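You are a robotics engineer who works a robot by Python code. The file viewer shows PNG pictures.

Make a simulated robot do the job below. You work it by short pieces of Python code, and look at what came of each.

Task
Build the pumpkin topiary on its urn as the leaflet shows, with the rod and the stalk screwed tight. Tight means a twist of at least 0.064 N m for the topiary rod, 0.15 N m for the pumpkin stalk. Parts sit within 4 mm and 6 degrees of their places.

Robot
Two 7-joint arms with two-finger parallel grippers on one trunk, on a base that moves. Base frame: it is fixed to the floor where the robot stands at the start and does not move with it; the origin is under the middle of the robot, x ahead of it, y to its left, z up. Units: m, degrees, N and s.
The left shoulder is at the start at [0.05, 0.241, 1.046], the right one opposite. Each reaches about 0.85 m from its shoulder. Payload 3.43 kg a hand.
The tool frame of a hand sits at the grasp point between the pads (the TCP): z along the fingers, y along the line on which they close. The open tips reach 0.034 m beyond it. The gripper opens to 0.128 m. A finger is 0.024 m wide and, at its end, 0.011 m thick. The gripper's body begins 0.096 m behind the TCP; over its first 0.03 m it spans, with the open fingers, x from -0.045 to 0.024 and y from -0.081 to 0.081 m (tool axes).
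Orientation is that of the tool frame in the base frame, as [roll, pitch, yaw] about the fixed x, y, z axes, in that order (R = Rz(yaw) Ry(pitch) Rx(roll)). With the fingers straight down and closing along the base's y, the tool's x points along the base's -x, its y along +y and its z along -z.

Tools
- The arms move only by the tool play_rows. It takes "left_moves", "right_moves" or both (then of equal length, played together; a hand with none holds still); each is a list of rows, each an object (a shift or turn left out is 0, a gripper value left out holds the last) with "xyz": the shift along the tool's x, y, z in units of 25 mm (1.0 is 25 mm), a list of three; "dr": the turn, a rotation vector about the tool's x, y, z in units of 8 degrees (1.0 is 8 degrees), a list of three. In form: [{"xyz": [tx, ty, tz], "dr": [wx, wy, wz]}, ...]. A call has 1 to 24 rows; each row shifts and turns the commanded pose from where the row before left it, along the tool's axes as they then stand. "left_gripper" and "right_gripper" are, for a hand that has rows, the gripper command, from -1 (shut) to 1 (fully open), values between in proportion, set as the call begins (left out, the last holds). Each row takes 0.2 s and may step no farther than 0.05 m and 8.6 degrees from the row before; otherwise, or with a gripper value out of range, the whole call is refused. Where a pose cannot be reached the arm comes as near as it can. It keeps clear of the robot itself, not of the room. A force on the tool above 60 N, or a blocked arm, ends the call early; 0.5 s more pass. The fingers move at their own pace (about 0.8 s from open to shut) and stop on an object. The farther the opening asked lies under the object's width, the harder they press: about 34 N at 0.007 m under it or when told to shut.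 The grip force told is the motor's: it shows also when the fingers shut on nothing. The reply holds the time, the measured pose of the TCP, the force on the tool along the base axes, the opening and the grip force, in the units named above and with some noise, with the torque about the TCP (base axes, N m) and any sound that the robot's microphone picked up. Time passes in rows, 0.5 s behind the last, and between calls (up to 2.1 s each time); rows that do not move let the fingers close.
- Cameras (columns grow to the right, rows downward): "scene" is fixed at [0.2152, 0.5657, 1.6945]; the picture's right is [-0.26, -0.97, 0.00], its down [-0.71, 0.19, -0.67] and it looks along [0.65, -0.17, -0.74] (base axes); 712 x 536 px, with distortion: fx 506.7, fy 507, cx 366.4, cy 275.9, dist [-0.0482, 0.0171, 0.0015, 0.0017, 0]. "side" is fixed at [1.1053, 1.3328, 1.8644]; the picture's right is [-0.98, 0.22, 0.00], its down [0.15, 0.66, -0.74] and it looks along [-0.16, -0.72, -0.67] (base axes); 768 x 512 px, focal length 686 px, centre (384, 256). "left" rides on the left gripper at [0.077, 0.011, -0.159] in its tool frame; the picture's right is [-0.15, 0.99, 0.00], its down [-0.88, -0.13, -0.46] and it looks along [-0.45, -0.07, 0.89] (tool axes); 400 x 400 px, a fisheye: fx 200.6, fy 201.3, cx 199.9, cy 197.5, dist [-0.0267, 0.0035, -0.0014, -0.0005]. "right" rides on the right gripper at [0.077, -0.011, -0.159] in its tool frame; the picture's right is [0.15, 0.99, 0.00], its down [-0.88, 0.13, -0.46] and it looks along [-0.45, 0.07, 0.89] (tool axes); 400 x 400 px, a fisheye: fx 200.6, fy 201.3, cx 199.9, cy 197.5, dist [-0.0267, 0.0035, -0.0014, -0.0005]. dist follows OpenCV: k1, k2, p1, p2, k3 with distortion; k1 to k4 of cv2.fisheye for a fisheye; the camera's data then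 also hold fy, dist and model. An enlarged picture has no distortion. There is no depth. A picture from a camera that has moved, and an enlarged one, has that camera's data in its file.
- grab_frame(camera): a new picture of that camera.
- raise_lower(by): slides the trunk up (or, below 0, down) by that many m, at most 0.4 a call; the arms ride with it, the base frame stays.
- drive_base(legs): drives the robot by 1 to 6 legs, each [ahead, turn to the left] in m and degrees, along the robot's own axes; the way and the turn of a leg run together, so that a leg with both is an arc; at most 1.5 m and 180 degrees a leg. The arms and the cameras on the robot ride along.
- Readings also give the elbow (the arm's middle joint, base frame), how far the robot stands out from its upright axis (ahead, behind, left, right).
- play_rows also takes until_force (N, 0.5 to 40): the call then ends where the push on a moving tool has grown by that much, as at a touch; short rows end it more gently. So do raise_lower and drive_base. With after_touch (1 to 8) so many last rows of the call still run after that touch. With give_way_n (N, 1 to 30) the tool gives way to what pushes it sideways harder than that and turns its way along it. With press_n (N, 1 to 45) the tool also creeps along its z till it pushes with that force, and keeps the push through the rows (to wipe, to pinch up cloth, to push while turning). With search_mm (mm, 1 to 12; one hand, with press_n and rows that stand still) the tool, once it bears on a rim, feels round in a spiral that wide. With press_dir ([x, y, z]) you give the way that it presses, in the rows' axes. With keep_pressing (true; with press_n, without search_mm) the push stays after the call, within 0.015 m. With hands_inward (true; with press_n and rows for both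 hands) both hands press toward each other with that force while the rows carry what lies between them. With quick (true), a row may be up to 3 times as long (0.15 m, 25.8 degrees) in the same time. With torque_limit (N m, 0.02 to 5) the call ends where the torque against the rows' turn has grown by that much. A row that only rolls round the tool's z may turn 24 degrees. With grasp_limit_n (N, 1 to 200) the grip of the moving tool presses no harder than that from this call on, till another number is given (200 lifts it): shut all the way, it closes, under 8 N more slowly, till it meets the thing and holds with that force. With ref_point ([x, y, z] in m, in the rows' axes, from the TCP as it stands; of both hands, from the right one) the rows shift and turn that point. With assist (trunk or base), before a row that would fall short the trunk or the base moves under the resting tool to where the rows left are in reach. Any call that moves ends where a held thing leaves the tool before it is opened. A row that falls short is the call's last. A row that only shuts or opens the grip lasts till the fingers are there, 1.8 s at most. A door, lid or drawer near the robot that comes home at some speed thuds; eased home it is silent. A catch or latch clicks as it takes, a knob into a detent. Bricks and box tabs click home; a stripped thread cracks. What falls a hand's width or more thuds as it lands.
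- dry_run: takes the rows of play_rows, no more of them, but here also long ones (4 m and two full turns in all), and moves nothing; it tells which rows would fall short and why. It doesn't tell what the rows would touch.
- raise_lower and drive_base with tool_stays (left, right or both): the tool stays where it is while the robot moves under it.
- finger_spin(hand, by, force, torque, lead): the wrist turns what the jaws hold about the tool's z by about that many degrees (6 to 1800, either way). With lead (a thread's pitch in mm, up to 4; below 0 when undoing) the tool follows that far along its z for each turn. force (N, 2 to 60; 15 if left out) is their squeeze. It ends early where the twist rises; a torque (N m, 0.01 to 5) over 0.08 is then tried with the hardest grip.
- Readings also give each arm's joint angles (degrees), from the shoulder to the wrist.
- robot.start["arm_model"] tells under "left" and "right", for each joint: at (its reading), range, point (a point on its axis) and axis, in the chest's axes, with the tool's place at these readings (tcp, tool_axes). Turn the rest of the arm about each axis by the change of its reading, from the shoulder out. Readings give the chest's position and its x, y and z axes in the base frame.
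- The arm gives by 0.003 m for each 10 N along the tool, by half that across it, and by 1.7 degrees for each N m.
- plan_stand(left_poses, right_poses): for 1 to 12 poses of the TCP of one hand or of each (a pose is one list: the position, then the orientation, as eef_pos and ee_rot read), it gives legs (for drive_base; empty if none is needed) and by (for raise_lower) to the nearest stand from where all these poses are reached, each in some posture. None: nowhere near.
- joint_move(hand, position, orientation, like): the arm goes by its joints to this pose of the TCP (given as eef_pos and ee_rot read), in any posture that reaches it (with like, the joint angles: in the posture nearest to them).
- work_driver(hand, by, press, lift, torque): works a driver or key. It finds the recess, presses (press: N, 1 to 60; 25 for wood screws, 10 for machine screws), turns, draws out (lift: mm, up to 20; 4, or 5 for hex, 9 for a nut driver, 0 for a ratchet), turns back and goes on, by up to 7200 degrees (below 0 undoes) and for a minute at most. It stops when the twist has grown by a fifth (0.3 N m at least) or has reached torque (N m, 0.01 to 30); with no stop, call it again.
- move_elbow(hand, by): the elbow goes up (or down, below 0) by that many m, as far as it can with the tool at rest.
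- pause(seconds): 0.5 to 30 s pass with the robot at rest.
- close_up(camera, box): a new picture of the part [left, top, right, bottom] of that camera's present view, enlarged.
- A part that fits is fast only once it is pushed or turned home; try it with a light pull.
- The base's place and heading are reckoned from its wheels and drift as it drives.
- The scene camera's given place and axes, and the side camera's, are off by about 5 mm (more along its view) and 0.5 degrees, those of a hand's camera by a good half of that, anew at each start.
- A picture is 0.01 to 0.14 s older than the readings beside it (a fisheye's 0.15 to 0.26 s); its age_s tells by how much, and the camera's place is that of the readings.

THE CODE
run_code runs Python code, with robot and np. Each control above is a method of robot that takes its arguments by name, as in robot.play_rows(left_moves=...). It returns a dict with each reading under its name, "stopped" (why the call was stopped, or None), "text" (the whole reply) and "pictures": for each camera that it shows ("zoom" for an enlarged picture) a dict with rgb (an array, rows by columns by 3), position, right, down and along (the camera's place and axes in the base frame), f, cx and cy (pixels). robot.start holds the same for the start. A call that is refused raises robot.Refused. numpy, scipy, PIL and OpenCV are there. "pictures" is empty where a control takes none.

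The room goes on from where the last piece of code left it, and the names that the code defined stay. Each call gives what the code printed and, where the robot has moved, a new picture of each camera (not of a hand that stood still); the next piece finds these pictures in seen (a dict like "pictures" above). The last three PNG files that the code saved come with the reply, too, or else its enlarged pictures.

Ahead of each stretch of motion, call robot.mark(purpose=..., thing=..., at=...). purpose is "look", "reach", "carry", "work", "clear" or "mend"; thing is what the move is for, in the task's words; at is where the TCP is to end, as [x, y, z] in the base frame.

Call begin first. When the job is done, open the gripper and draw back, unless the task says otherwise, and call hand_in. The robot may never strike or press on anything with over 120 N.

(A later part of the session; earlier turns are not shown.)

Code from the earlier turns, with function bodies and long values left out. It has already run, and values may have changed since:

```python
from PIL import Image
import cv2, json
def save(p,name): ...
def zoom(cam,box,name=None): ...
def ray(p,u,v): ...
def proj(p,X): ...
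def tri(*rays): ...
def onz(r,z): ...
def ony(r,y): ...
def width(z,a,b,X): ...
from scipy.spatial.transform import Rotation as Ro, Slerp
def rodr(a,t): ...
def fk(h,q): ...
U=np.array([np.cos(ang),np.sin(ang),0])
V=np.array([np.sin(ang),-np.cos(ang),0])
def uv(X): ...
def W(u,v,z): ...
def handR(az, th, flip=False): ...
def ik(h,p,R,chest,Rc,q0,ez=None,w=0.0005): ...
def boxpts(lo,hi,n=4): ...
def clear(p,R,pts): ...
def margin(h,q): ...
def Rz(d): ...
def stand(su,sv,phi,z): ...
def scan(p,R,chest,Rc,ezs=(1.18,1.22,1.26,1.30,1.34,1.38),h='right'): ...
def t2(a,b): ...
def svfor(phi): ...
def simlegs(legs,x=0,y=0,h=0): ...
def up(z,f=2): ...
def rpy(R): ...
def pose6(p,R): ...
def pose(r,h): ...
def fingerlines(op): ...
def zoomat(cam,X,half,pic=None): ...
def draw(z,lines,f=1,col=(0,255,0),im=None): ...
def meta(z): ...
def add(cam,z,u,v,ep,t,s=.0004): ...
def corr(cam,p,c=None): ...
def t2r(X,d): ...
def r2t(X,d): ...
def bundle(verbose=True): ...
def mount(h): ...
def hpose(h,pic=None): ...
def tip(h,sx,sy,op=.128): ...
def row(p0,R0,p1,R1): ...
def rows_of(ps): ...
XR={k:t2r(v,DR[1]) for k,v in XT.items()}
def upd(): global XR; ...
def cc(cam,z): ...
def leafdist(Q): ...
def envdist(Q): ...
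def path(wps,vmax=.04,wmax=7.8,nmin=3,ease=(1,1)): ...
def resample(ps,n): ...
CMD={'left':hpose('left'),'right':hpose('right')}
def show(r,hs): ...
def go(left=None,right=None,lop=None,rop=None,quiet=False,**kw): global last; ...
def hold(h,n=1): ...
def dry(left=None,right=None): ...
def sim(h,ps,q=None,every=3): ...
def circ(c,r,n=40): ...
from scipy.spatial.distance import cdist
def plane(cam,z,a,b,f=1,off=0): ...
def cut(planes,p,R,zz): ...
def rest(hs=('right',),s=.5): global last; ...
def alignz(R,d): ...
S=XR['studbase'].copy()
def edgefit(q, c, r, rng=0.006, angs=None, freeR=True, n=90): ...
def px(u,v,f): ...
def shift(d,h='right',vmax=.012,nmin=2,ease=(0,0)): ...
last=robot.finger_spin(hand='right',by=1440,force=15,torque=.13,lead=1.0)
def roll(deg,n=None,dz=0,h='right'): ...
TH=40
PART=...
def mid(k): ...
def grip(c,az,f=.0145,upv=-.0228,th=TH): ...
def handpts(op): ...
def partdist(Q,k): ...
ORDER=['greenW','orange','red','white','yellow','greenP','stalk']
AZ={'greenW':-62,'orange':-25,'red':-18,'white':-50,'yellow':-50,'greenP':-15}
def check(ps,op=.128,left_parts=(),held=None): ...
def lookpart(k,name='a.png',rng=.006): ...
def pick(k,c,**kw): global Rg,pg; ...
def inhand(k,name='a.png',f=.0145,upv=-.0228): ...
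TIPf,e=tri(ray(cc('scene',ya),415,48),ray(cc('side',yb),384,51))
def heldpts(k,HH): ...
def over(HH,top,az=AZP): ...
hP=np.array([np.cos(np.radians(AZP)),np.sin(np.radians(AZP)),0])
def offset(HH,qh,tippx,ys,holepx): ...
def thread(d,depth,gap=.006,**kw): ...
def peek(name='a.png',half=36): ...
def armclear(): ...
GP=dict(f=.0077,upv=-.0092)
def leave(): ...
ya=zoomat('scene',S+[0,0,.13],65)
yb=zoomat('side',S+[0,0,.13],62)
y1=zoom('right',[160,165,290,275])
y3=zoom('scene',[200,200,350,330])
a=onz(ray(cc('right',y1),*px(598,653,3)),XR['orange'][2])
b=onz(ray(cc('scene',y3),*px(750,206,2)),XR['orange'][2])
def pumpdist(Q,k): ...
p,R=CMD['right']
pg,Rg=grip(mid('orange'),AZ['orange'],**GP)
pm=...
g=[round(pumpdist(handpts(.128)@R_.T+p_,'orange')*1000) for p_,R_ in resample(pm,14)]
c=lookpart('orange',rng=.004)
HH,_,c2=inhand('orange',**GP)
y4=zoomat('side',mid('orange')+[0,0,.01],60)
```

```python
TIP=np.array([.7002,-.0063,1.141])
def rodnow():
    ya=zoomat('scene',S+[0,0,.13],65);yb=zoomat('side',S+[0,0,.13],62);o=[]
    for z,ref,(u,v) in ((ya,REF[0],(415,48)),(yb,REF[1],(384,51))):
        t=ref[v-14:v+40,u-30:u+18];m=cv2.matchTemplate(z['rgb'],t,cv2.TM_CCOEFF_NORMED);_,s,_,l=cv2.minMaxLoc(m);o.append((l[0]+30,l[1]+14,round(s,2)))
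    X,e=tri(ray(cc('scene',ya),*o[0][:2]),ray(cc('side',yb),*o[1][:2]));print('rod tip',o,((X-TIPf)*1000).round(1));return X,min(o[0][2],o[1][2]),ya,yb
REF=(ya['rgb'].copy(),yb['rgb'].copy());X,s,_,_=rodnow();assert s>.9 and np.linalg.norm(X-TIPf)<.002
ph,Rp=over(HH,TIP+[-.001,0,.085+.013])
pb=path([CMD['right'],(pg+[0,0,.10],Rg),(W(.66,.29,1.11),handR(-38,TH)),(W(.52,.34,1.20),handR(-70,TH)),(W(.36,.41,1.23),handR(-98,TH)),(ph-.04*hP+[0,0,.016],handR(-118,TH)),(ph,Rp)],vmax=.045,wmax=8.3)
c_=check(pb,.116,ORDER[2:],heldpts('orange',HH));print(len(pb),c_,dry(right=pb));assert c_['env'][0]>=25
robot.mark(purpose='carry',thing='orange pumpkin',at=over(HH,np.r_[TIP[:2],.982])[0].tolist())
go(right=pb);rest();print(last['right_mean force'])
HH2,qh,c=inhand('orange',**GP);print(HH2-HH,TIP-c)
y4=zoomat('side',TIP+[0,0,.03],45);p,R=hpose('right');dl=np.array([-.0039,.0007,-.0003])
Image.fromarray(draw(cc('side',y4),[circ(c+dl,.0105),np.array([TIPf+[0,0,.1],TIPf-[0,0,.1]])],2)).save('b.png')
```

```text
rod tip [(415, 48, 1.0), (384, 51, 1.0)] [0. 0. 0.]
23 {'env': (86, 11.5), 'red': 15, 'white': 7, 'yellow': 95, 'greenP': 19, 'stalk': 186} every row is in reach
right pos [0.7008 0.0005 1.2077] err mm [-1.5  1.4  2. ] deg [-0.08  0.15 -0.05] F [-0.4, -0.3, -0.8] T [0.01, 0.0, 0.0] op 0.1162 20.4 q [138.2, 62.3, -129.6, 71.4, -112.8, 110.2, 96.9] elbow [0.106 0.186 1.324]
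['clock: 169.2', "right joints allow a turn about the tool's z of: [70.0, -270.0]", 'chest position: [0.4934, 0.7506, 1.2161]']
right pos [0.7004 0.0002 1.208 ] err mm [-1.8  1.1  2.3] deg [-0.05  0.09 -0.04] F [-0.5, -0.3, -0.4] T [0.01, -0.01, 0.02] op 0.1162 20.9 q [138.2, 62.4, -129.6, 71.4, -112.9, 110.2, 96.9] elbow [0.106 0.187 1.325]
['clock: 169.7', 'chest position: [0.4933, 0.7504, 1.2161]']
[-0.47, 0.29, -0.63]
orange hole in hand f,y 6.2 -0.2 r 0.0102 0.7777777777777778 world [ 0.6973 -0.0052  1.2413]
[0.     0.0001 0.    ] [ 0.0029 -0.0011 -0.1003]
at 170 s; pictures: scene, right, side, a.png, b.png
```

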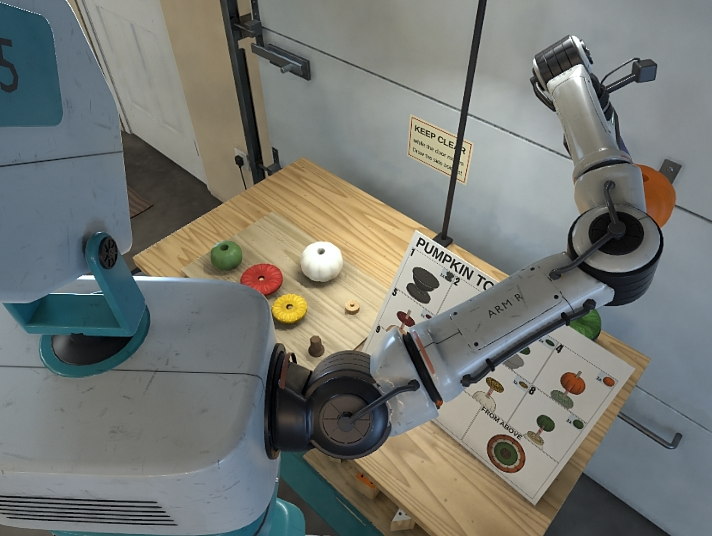

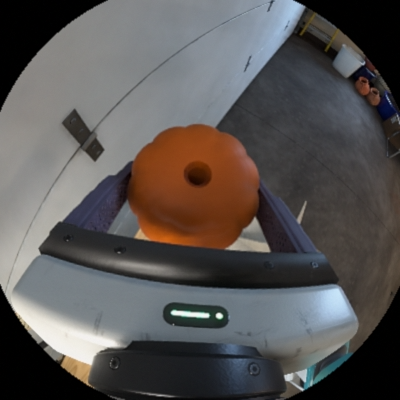

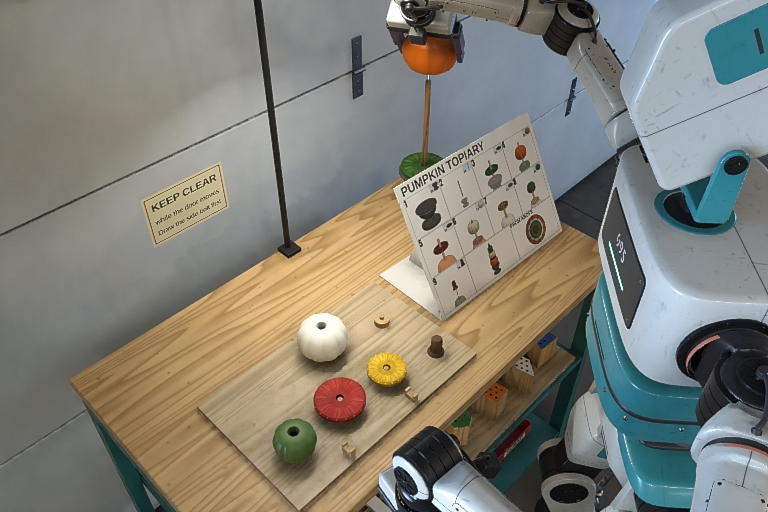

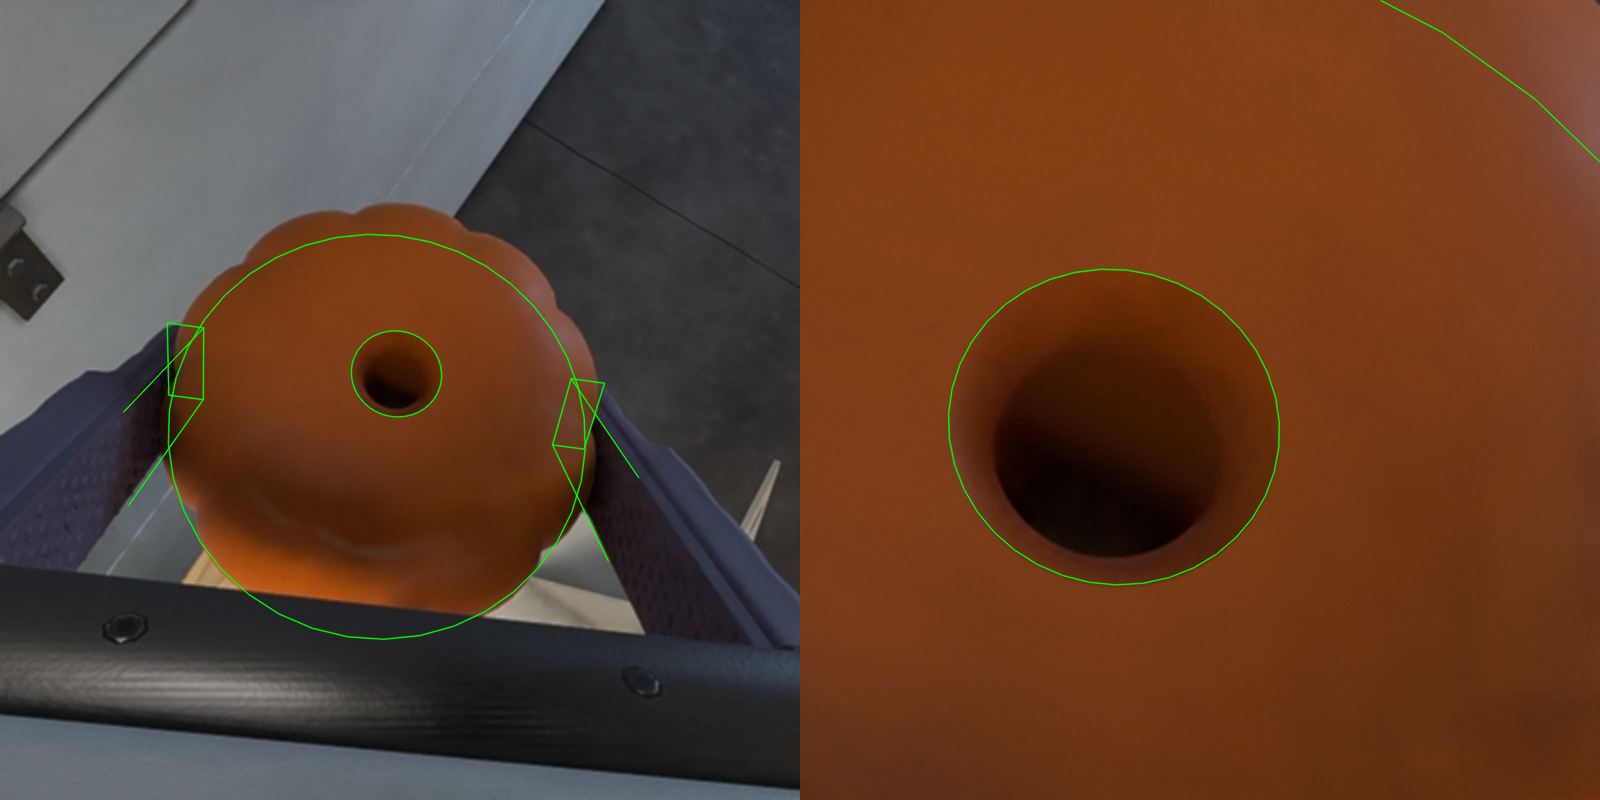

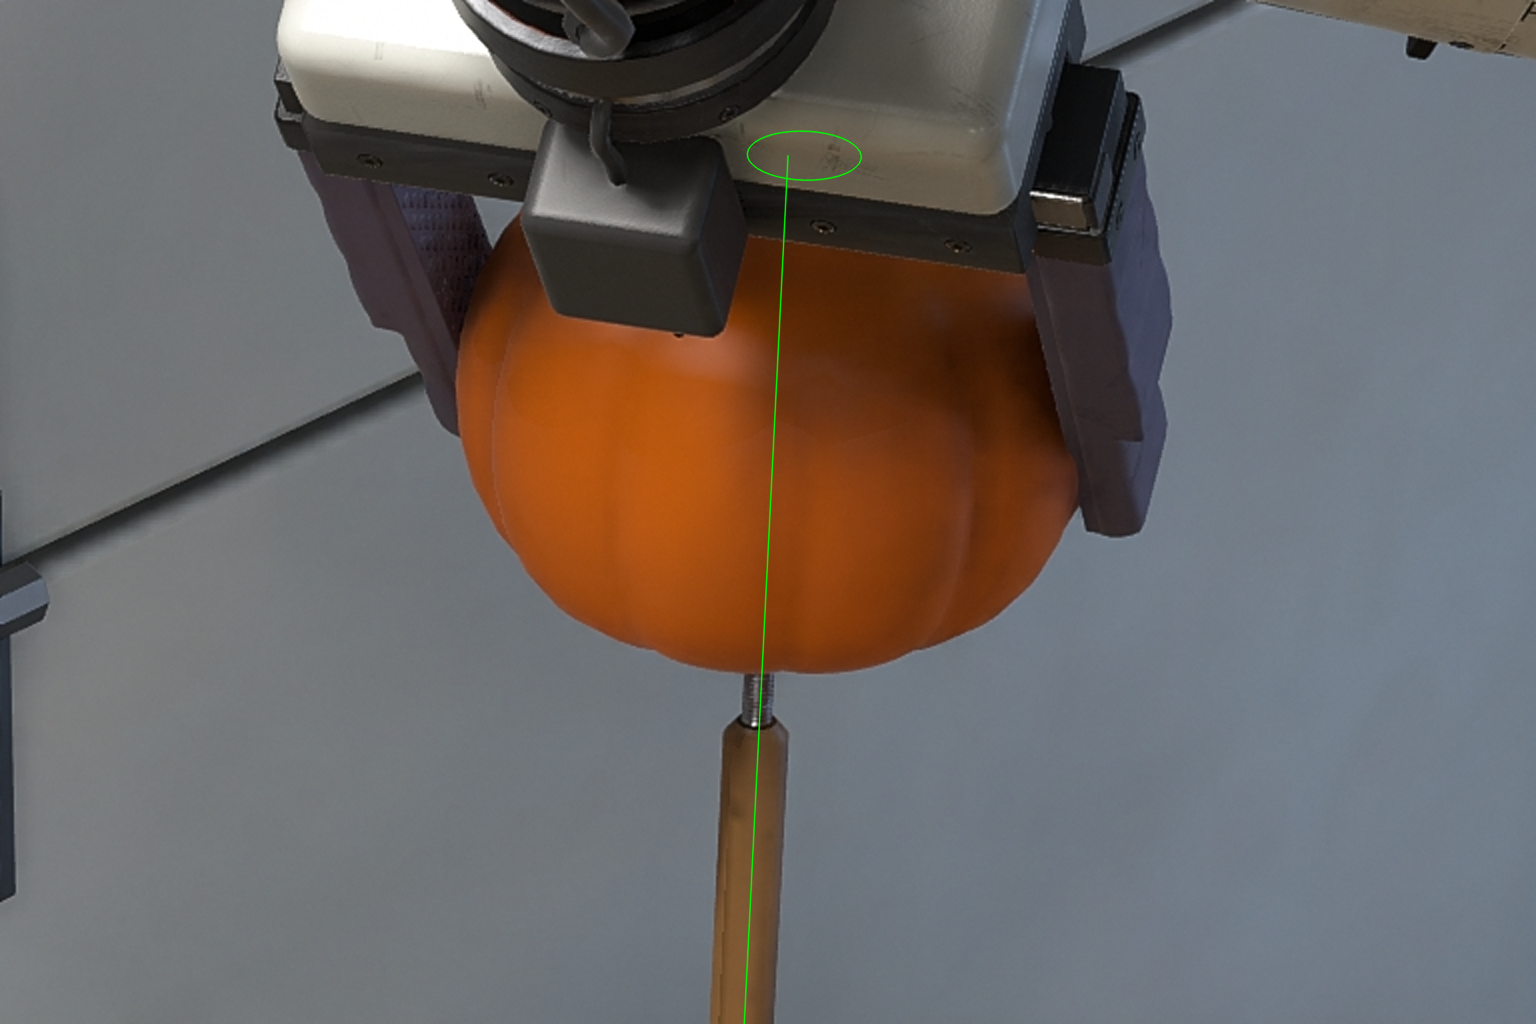

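```python
yo=cc('side',zoomat('side',np.array([.7005,-.0053,TIPf[2]]),40));po=np.array([.7114,.0081,1.1798])+dl;Ro0=Ro.from_rotvec(np.radians([-.11,.09,.06])).as_matrix()@Rp
SCR=[]
for u,v in ((278,141),(424,162),(784,216),(934,238)):
    o,d=ray(yo,*px(u,v,2));o,d=Ro0.T@(o-po),Ro0.T@d;SCR.append(o+d*(-.024-o[0])/d[0])
SCR=np.array(SCR);print(SCR)
def delta(ys,pts):
    p,R=hpose('right');q=cc('side',ys);D=[]
    for s_,uv_ in zip(SCR,pts):
        X=p+R@s_;D.append(onz(ray(q,*px(*uv_,2)),X[2]+dl[2])-X)
    return np.mean(D,0)
d2=delta(y4,((369,160),(501,179),(822,227),(957,245)));print(d2,dl)
d=TIPf-(c+.5*(dl+d2));print(d);assert np.linalg.norm(d[:2])<.005
thread(d,.06);qh=peek()
```

```text
[[-0.024  -0.0535 -0.1068]
 [-0.024  -0.0295 -0.1071]
 [-0.024   0.0287 -0.1069]
 [-0.024   0.0526 -0.107 ]]
[-0.0013  0.0043 -0.0003] [-0.0039  0.0007 -0.0003]
[ 0.0014 -0.0031 -0.1002]
right pos [ 0.7042 -0.0012  1.1469] err mm [0.5 2.8 1.2] deg [-0.1   0.2  -0.01] F [-0.2, 2.0, -1.1] T [0.14, 0.02, 0.0] op 0.1162 20.5 q [132.6, 66.0, -129.8, 76.1, -113.5, 105.9, 102.8] elbow [0.097 0.192 1.302]
['clock: 172.7', "right joints allow a turn about the tool's z of: [70.0, -270.0]", 'chest position: [0.4933, 0.7507, 1.2161]']
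at 173 s; pictures: scene, right, side, a.png
```

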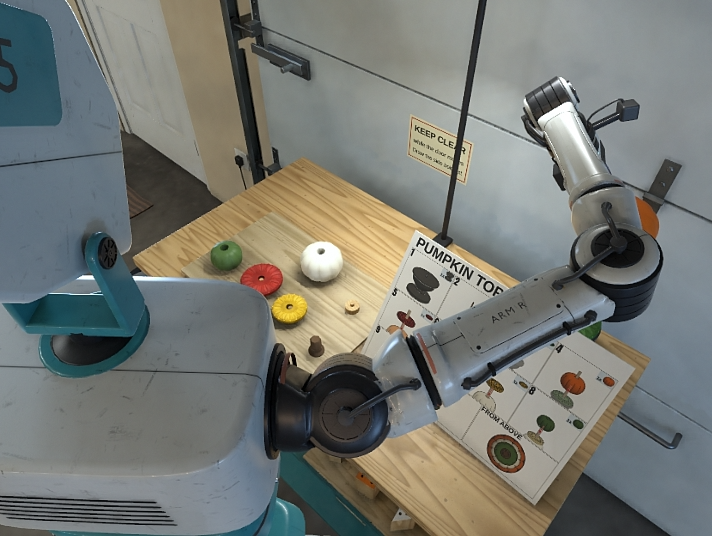

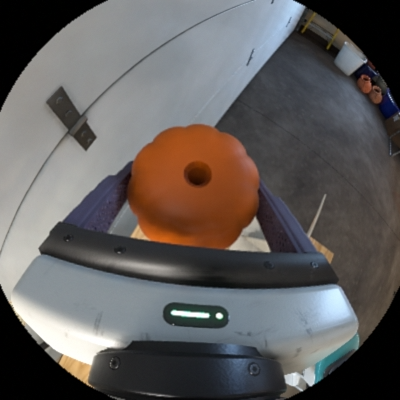

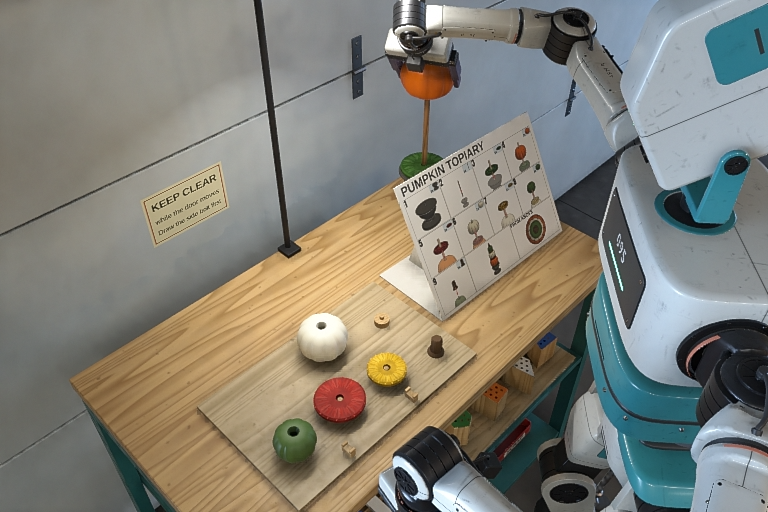

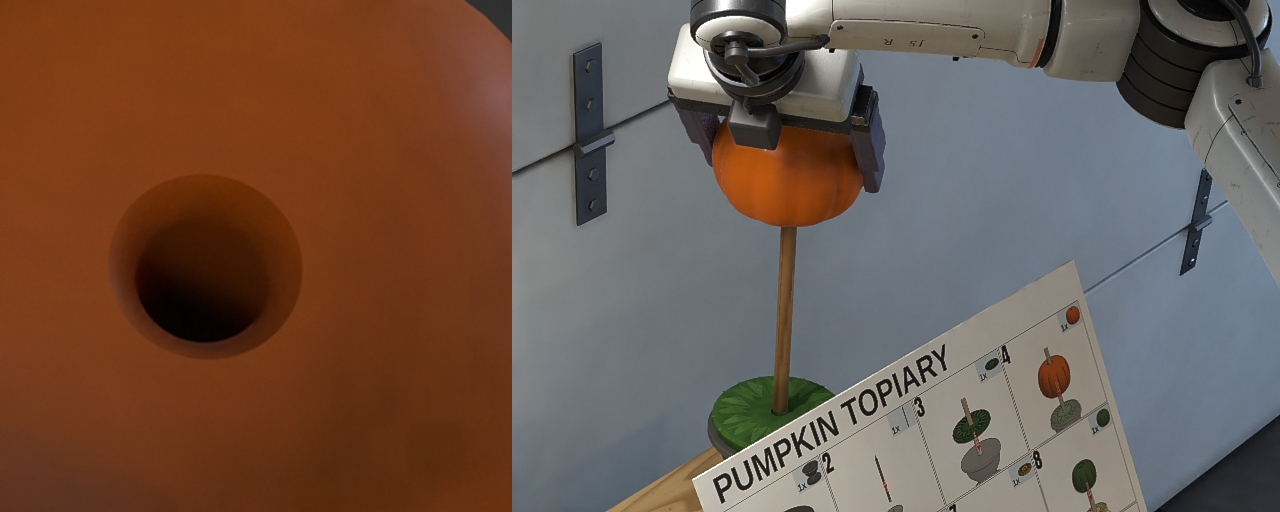

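```python
def slide(zend,dxy=(0,0),touch=.012,over_=.004):
    p,R=CMD['right'];off=hpose('right')[0][2]-p[2];p2=p+np.r_[dxy,0]
    if p[2]+off-zend>touch+.012:
        go(right=path([(p,R),(p2-[0,0,.008],R),(np.r_[p2[:2],zend+touch-off],R)],vmax=.022))
        assert not last['stopped'] and np.linalg.norm(last['right_ft_force'])<6
    go(right=shift([0,0,zend-over_-off-CMD['right'][0][2]],vmax=.003),until_force=4);print(armclear())
slide(.949,(0,.0015))
qh=peek('a.png',80)
```

```text
right pos [ 0.7037 -0.0019  0.9611] err mm [-0.   0.5  1.2] deg [0.01 0.12 0.05] F [0.0, 5.1, 0.6] T [0.09, -0.03, -0.06] op 0.1162 20.2 q [104.9, 68.9, -124.6, 78.6, -116.9, 88.5, 118.3] elbow [0.101 0.206 1.236]
['clock: 175.1', "right joints allow a turn about the tool's z of: [50.0, -290.0]", 'chest position: [0.4929, 0.7514, 1.2145]']
right pos [ 0.7033 -0.0027  0.9504] err mm [-0.4 -0.3  6.5] deg [ 0.03 -0.03  0.04] F [1.2, 3.2, 0.1] T [0.04, -0.04, 0.0] op 0.1162 20.0 q [103.4, 68.5, -124.6, 78.1, -116.9, 87.4, 119.1] elbow [0.101 0.206 1.234]
['clock: 176.8', "right joints allow a turn about the tool's z of: [50.0, -290.0]", 'chest position: [0.4929, 0.7512, 1.2145]', "stopped in row 6 (right hand): the force on the tool changed by as much as was asked; the commanded pose now lies on the row's line, as far along as the tool got"]
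[ 57.  73.  55. 135.]
at 177 s; pictures: scene, right, side, a.png
```

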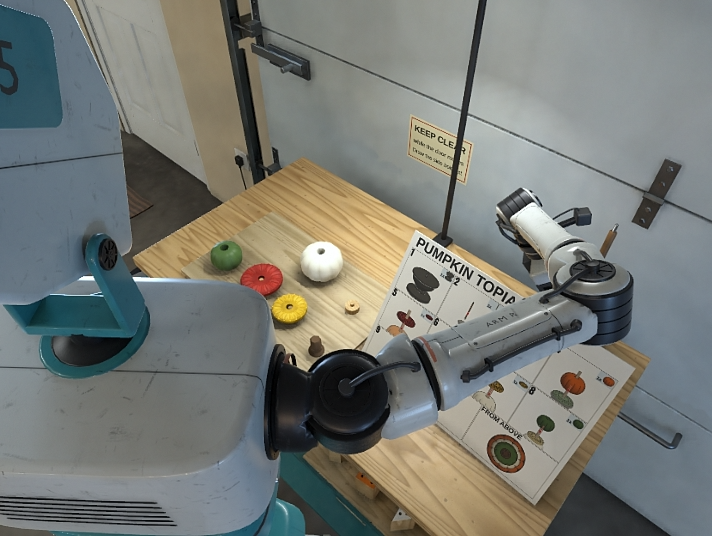

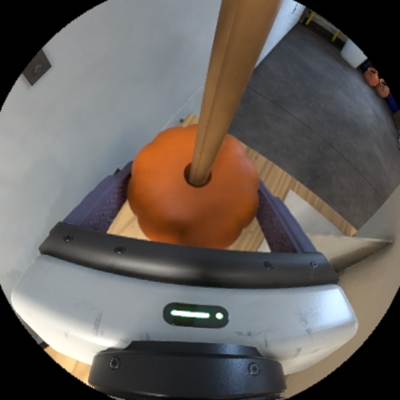

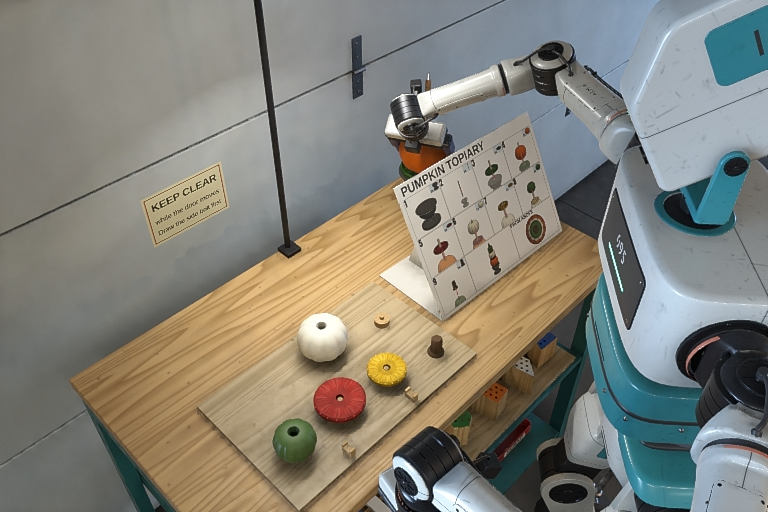

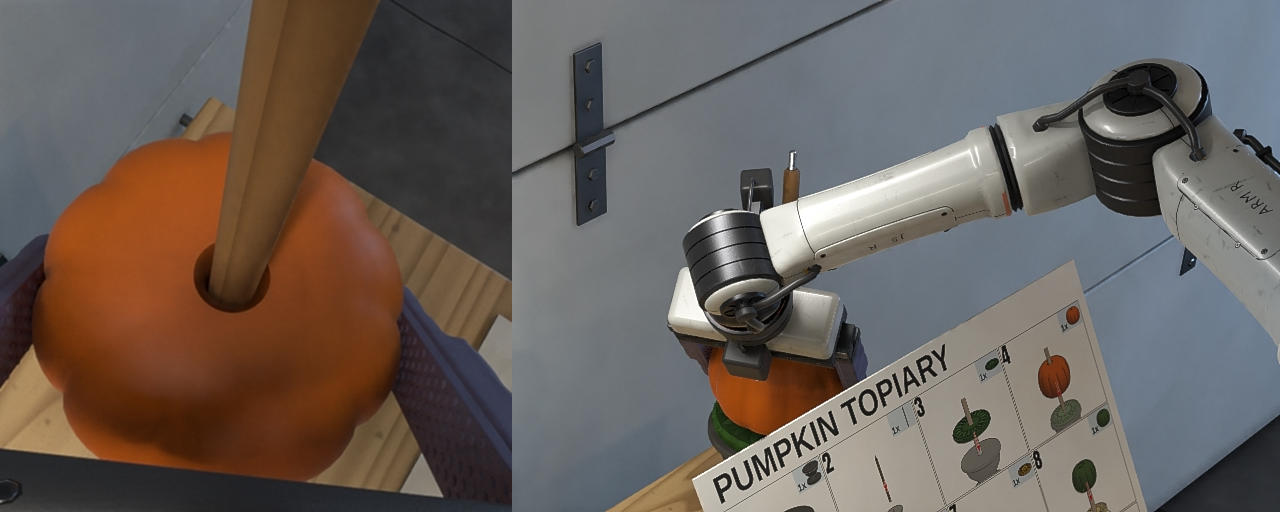

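```python
def leave(rise=.055):
    p,R=CMD['right'];p1=p+[0,0,rise]-.006*hP
    return [(p,R),(p1,R),(np.r_[(p+.075*U)[:2],max(1.11,p[2]+rise+.035)],handR(-119,TH)),(W(.39,.41,max(1.18,p[2]+rise+.03)),handR(-97,TH))]
robot.mark(purpose='clear',thing='orange pumpkin',at=leave()[2][0].tolist())
go(right=hold('right',1),rop=.128);CMD['right']=hpose('right')
pg,Rg=grip(mid('red'),AZ['red'])
pa=path(leave()+[(W(.58,.30,1.14),handR(-60,TH)),(pg+[0,0,.14]-.015*U+.01*V,handR(-21,TH)),(pg+[0,0,.07],Rg)],vmax=.048,wmax=8.4)
c_=check(pa,left_parts=ORDER[2:]);print(len(pa),c_,dry(right=pa));assert c_['env'][0]>=25
robot.mark(purpose='reach',thing='red wreath',at=pg.tolist())
go(right=pa);rest()
c=lookpart('red')
X,s,ya,yb=rodnow();Image.fromarray(np.hstack([ya['rgb'][:512],yb['rgb']])).save('c.png')
```

```text
right pos [ 0.7041 -0.0029  0.9515] err mm [ 0.8 -0.2  1.1] deg [ 0.03  0.03 -0.13] F [-0.5, -0.2, -0.4] T [0.0, -0.02, 0.04] op 0.128 0.1 q [103.3, 68.4, -124.5, 77.8, -116.9, 87.2, 119.0] elbow [0.1   0.209 1.233]
['clock: 177.4', "right joints allow a turn about the tool's z of: [50.0, -290.0]", 'chest position: [0.4929, 0.7509, 1.2145]']
23 {'env': (50, 1.5), 'red': 56, 'white': 30, 'yellow': 67, 'greenP': 40, 'stalk': 152} every row is in reach
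right pos [1.008  0.5788 0.9195] err mm [ 0.5  0.4 -1.3] deg [ 0.07 -0.04  0.19] F [0.7, -0.5, 0.0] T [-0.03, -0.02, 0.0] op 0.128 0.0 q [96.0, 9.9, -117.8, 99.1, -131.7, 68.3, 107.0] elbow [0.403 0.185 1.241]
['clock: 182.2', "right joints allow a turn about the tool's z of: [100.0, -300.0]", 'chest position: [0.4919, 0.7514, 1.2129]']
right pos [1.0078 0.5786 0.9198] err mm [ 0.3  0.2 -1. ] deg [ 0.11 -0.02  0.17] F [0.5, 0.3, 0.4] T [0.01, -0.01, 0.01] op 0.128 0.1 q [96.0, 10.0, -117.7, 99.2, -131.6, 68.3, 107.0] elbow [0.403 0.185 1.241]
['clock: 182.7', 'chest position: [0.4919, 0.7515, 1.2129]']
red hole [1.0226 0.5764 0.834 ] d [1.3 2.4 0. ] r 0.0058 0.6222222222222222
rod tip [(415, 48, 0.97), (384, 51, 0.99)] [0. 0. 0.]
at 183 s; pictures: scene, right, side, a.png, c.png
```

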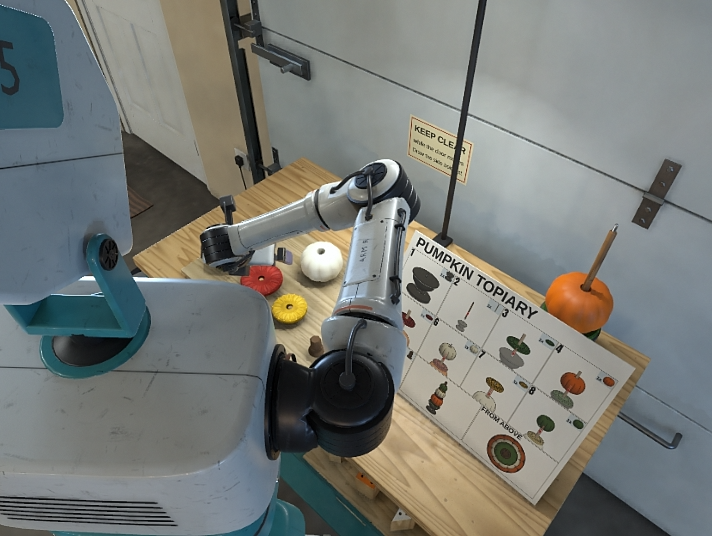

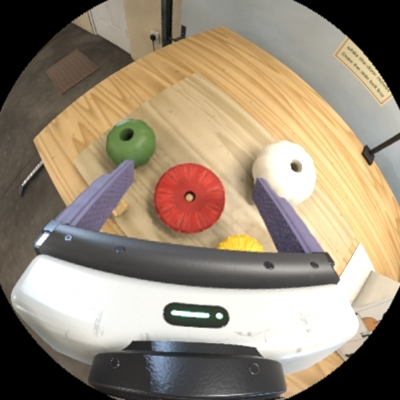

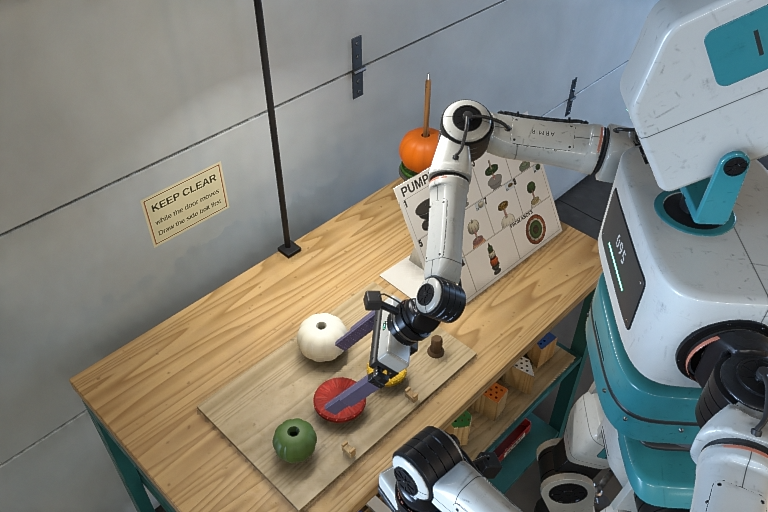

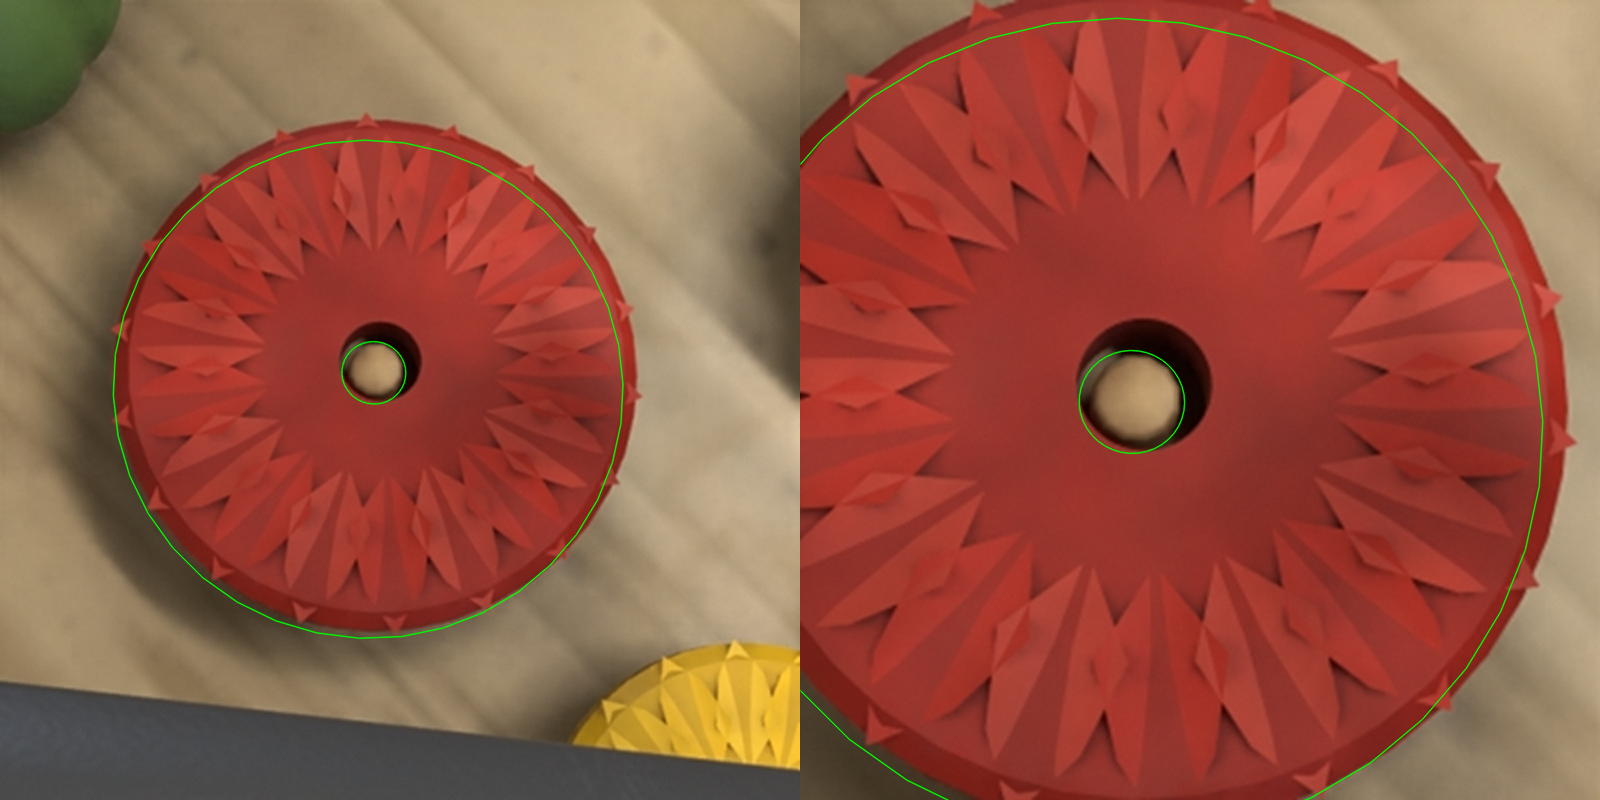

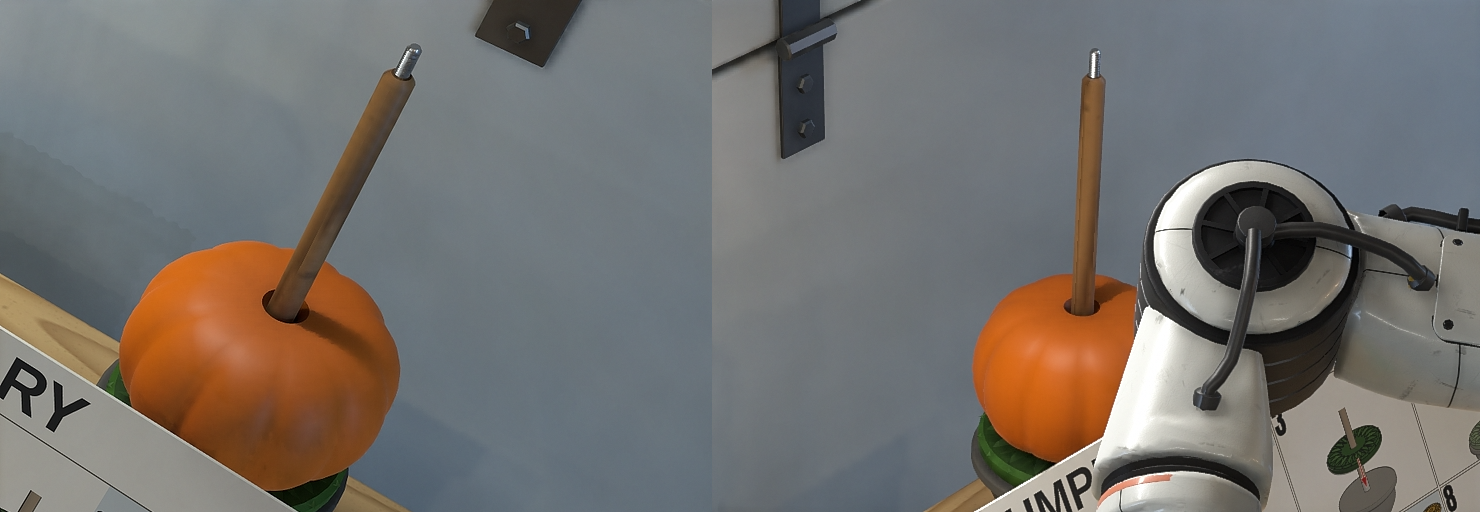

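```python
def rimfit(k,c0):
    pic=robot.grab_frame(camera='right')['pictures']['right'];P_=PART[k]
    u=proj(pic,circ(c0,P_['r']+.012));lo=np.maximum(u.min(0),0);hi=np.minimum(u.max(0),400)
    q=cc('right',zoom('right',[int(lo[0]),int(lo[1]),int(hi[0]),int(hi[1])]))
    c,r_,ok=edgefit(q,c0-[0,0,.003],P_['r']+.0005,rng=.005);c,r_,ok=edgefit(q,c,r_,rng=.002);print('rim',c,round(r_,4),ok);return c+[0,0,.003]
def pick(k,c,op=None,**kw):
    CMD['right']=hpose('right');global pg,Rg
    pg,Rg=grip(c-[0,0,PART[k]['half']],AZ[k],**kw);p=CMD['right'][0]
    go(right=path([CMD['right'],(np.r_[pg[:2],pg[2]+.6*(p[2]-pg[2])],Rg),(pg,Rg)],vmax=.025),rop=op)
    assert not last['stopped'] and np.linalg.norm(last['right_ft_force'])<4
print('orange top',tri(ray(cc('scene',ya),285.5,306),ray(cc('side',yb),370,307)))
c=rimfit('red',c);assert np.linalg.norm(c-XR['red'])<.006
pick('red',c,.112)
go(right=hold('right',1),rop=0,grasp_limit_n=20)
p,R=hpose('right');c=rimfit('red',c);HH=R.T@(c-p);print(handR(0,TH)@HH)
z=zoom('right',[110,110,280,260],'a.png')
```

```text
orange top (array([ 0.6965, -0.0067,  0.9811]), [0.0001804615586174185, 0.00018046155861744378])
rim [1.0243 0.5747 0.831 ] 0.0478 0.8333333333333334
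right pos [1.0096 0.5807 0.8495] err mm [-0.9  1.5 -1.3] deg [ 0.03  0.11 -0.03] F [0.2, 0.5, 0.4] T [0.02, -0.01, 0.03] op 0.1111 0.0 q [88.3, 6.8, -122.3, 92.2, -138.7, 64.5, 110.7] elbow [0.418 0.178 1.193]
['clock: 184.4', "right joints allow a turn about the tool's z of: [90.0, -300.0]", 'chest position: [0.4921, 0.7514, 1.2131]']
right pos [1.0097 0.5807 0.8495] err mm [-0.8  1.5 -1.3] deg [ 0.05  0.12 -0.03] F [0.7, 0.2, 0.0] T [0.01, 0.0, 0.01] op 0.095 19.1 q [88.3, 6.8, -122.3, 92.2, -138.7, 64.4, 110.7] elbow [0.418 0.178 1.193]
['clock: 185.4', "right joints allow a turn about the tool's z of: [90.0, -300.0]", 'chest position: [0.4921, 0.7514, 1.2131]']
rim [1.0231 0.5765 0.831 ] 0.0477 0.7777777777777778
[ 0.0141  0.0001 -0.0155]
at 185 s; pictures: scene, right, side, a.png
```

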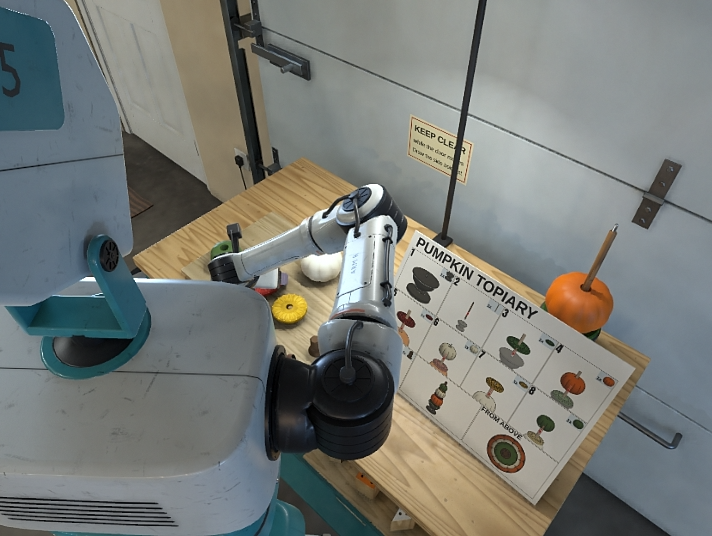

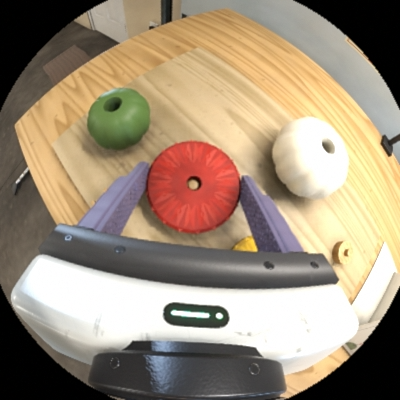

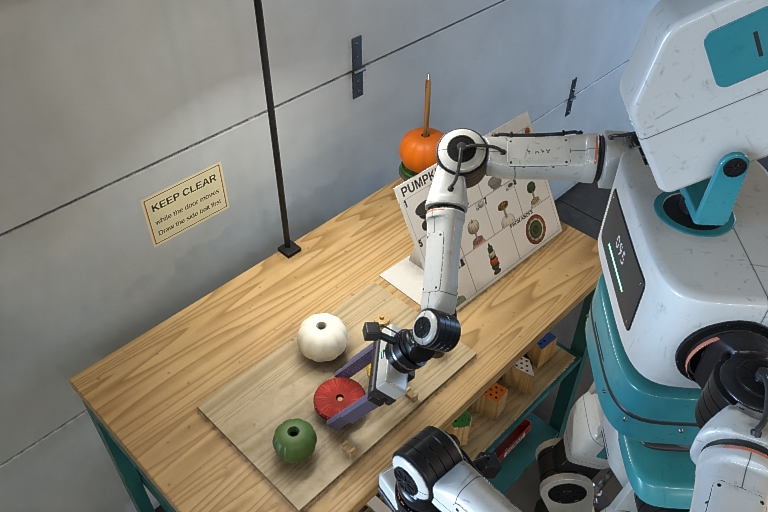

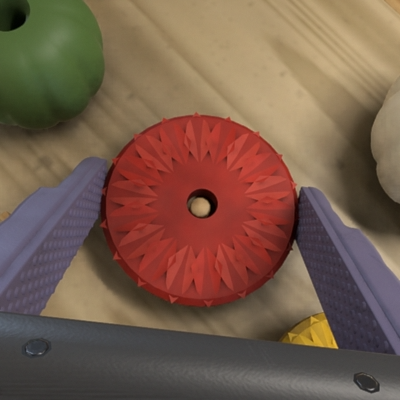

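```python
X,s,_,_=rodnow();assert s>.9 and np.linalg.norm(X-TIPf)<.002
CMD['right']=hpose('right');p0=CMD['right'][0]
ph,Rp=over(HH,TIP+[0,0,.012+.011]-.003*hP)
pb=path([CMD['right'],(p0+[0,0,.07],Rg),(W(.65,.24,1.08),handR(-42,TH)),(W(.52,.34,1.175),handR(-72,TH)),(W(.36,.41,1.205),handR(-98,TH)),(ph-.04*hP+[0,0,.018],handR(-118,TH)),(ph,Rp)],vmax=.045,wmax=8.3)
c_=check(pb,.095,ORDER[3:],heldpts('red',HH));print(len(pb),c_,dry(right=pb));assert c_['env'][0]>=25
robot.mark(purpose='carry',thing='red wreath',at=over(HH,np.r_[TIP[:2],.994])[0].tolist())
go(right=pb);rest()
def atTip():
    global qh,y4
    pic=robot.grab_frame(camera='right')['pictures']['right'];p,R=hpose('right',pic)
    qh=cc('right',zoomat('right',p+R@HH,33,pic));y4=zoomat('side',TIP,40)
    Image.fromarray(draw(qh,[circ(p+R@HH,.0074)],2)).save('a.png');Image.fromarray(up(y4,2)).save('b.png')
atTip()
```

```text
rod tip [(415, 48, 0.97), (384, 51, 0.99)] [0. 0. 0.]
23 {'env': (80, 11.25), 'white': 35, 'yellow': 21, 'greenP': 20, 'stalk': 101} every row is in reach
right pos [0.7058 0.0077 1.1808] err mm [-3.3 -0.5  1.3] deg [-0.16 -0.04 -0.21] F [-0.3, -0.6, -0.4] T [0.0, -0.03, -0.01] op 0.095 18.9 q [134.5, 64.3, -127.0, 75.2, -113.7, 110.2, 101.0] elbow [0.101 0.188 1.312]
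['clock: 190.2', "right joints allow a turn about the tool's z of: [70.0, -270.0]", 'chest position: [0.492, 0.7507, 1.2145]']
right pos [0.706 0.008 1.181] err mm [-3.1 -0.2  1.6] deg [-0.18 -0.09 -0.15] F [-0.1, 0.8, -0.6] T [0.02, -0.01, 0.03] op 0.095 18.8 q [134.6, 64.3, -126.9, 75.3, -113.7, 110.2, 101.0] elbow [0.101 0.188 1.312]
['clock: 190.7', 'chest position: [0.492, 0.7507, 1.2145]']
at 191 s; pictures: scene, right, side, a.png, b.png
```

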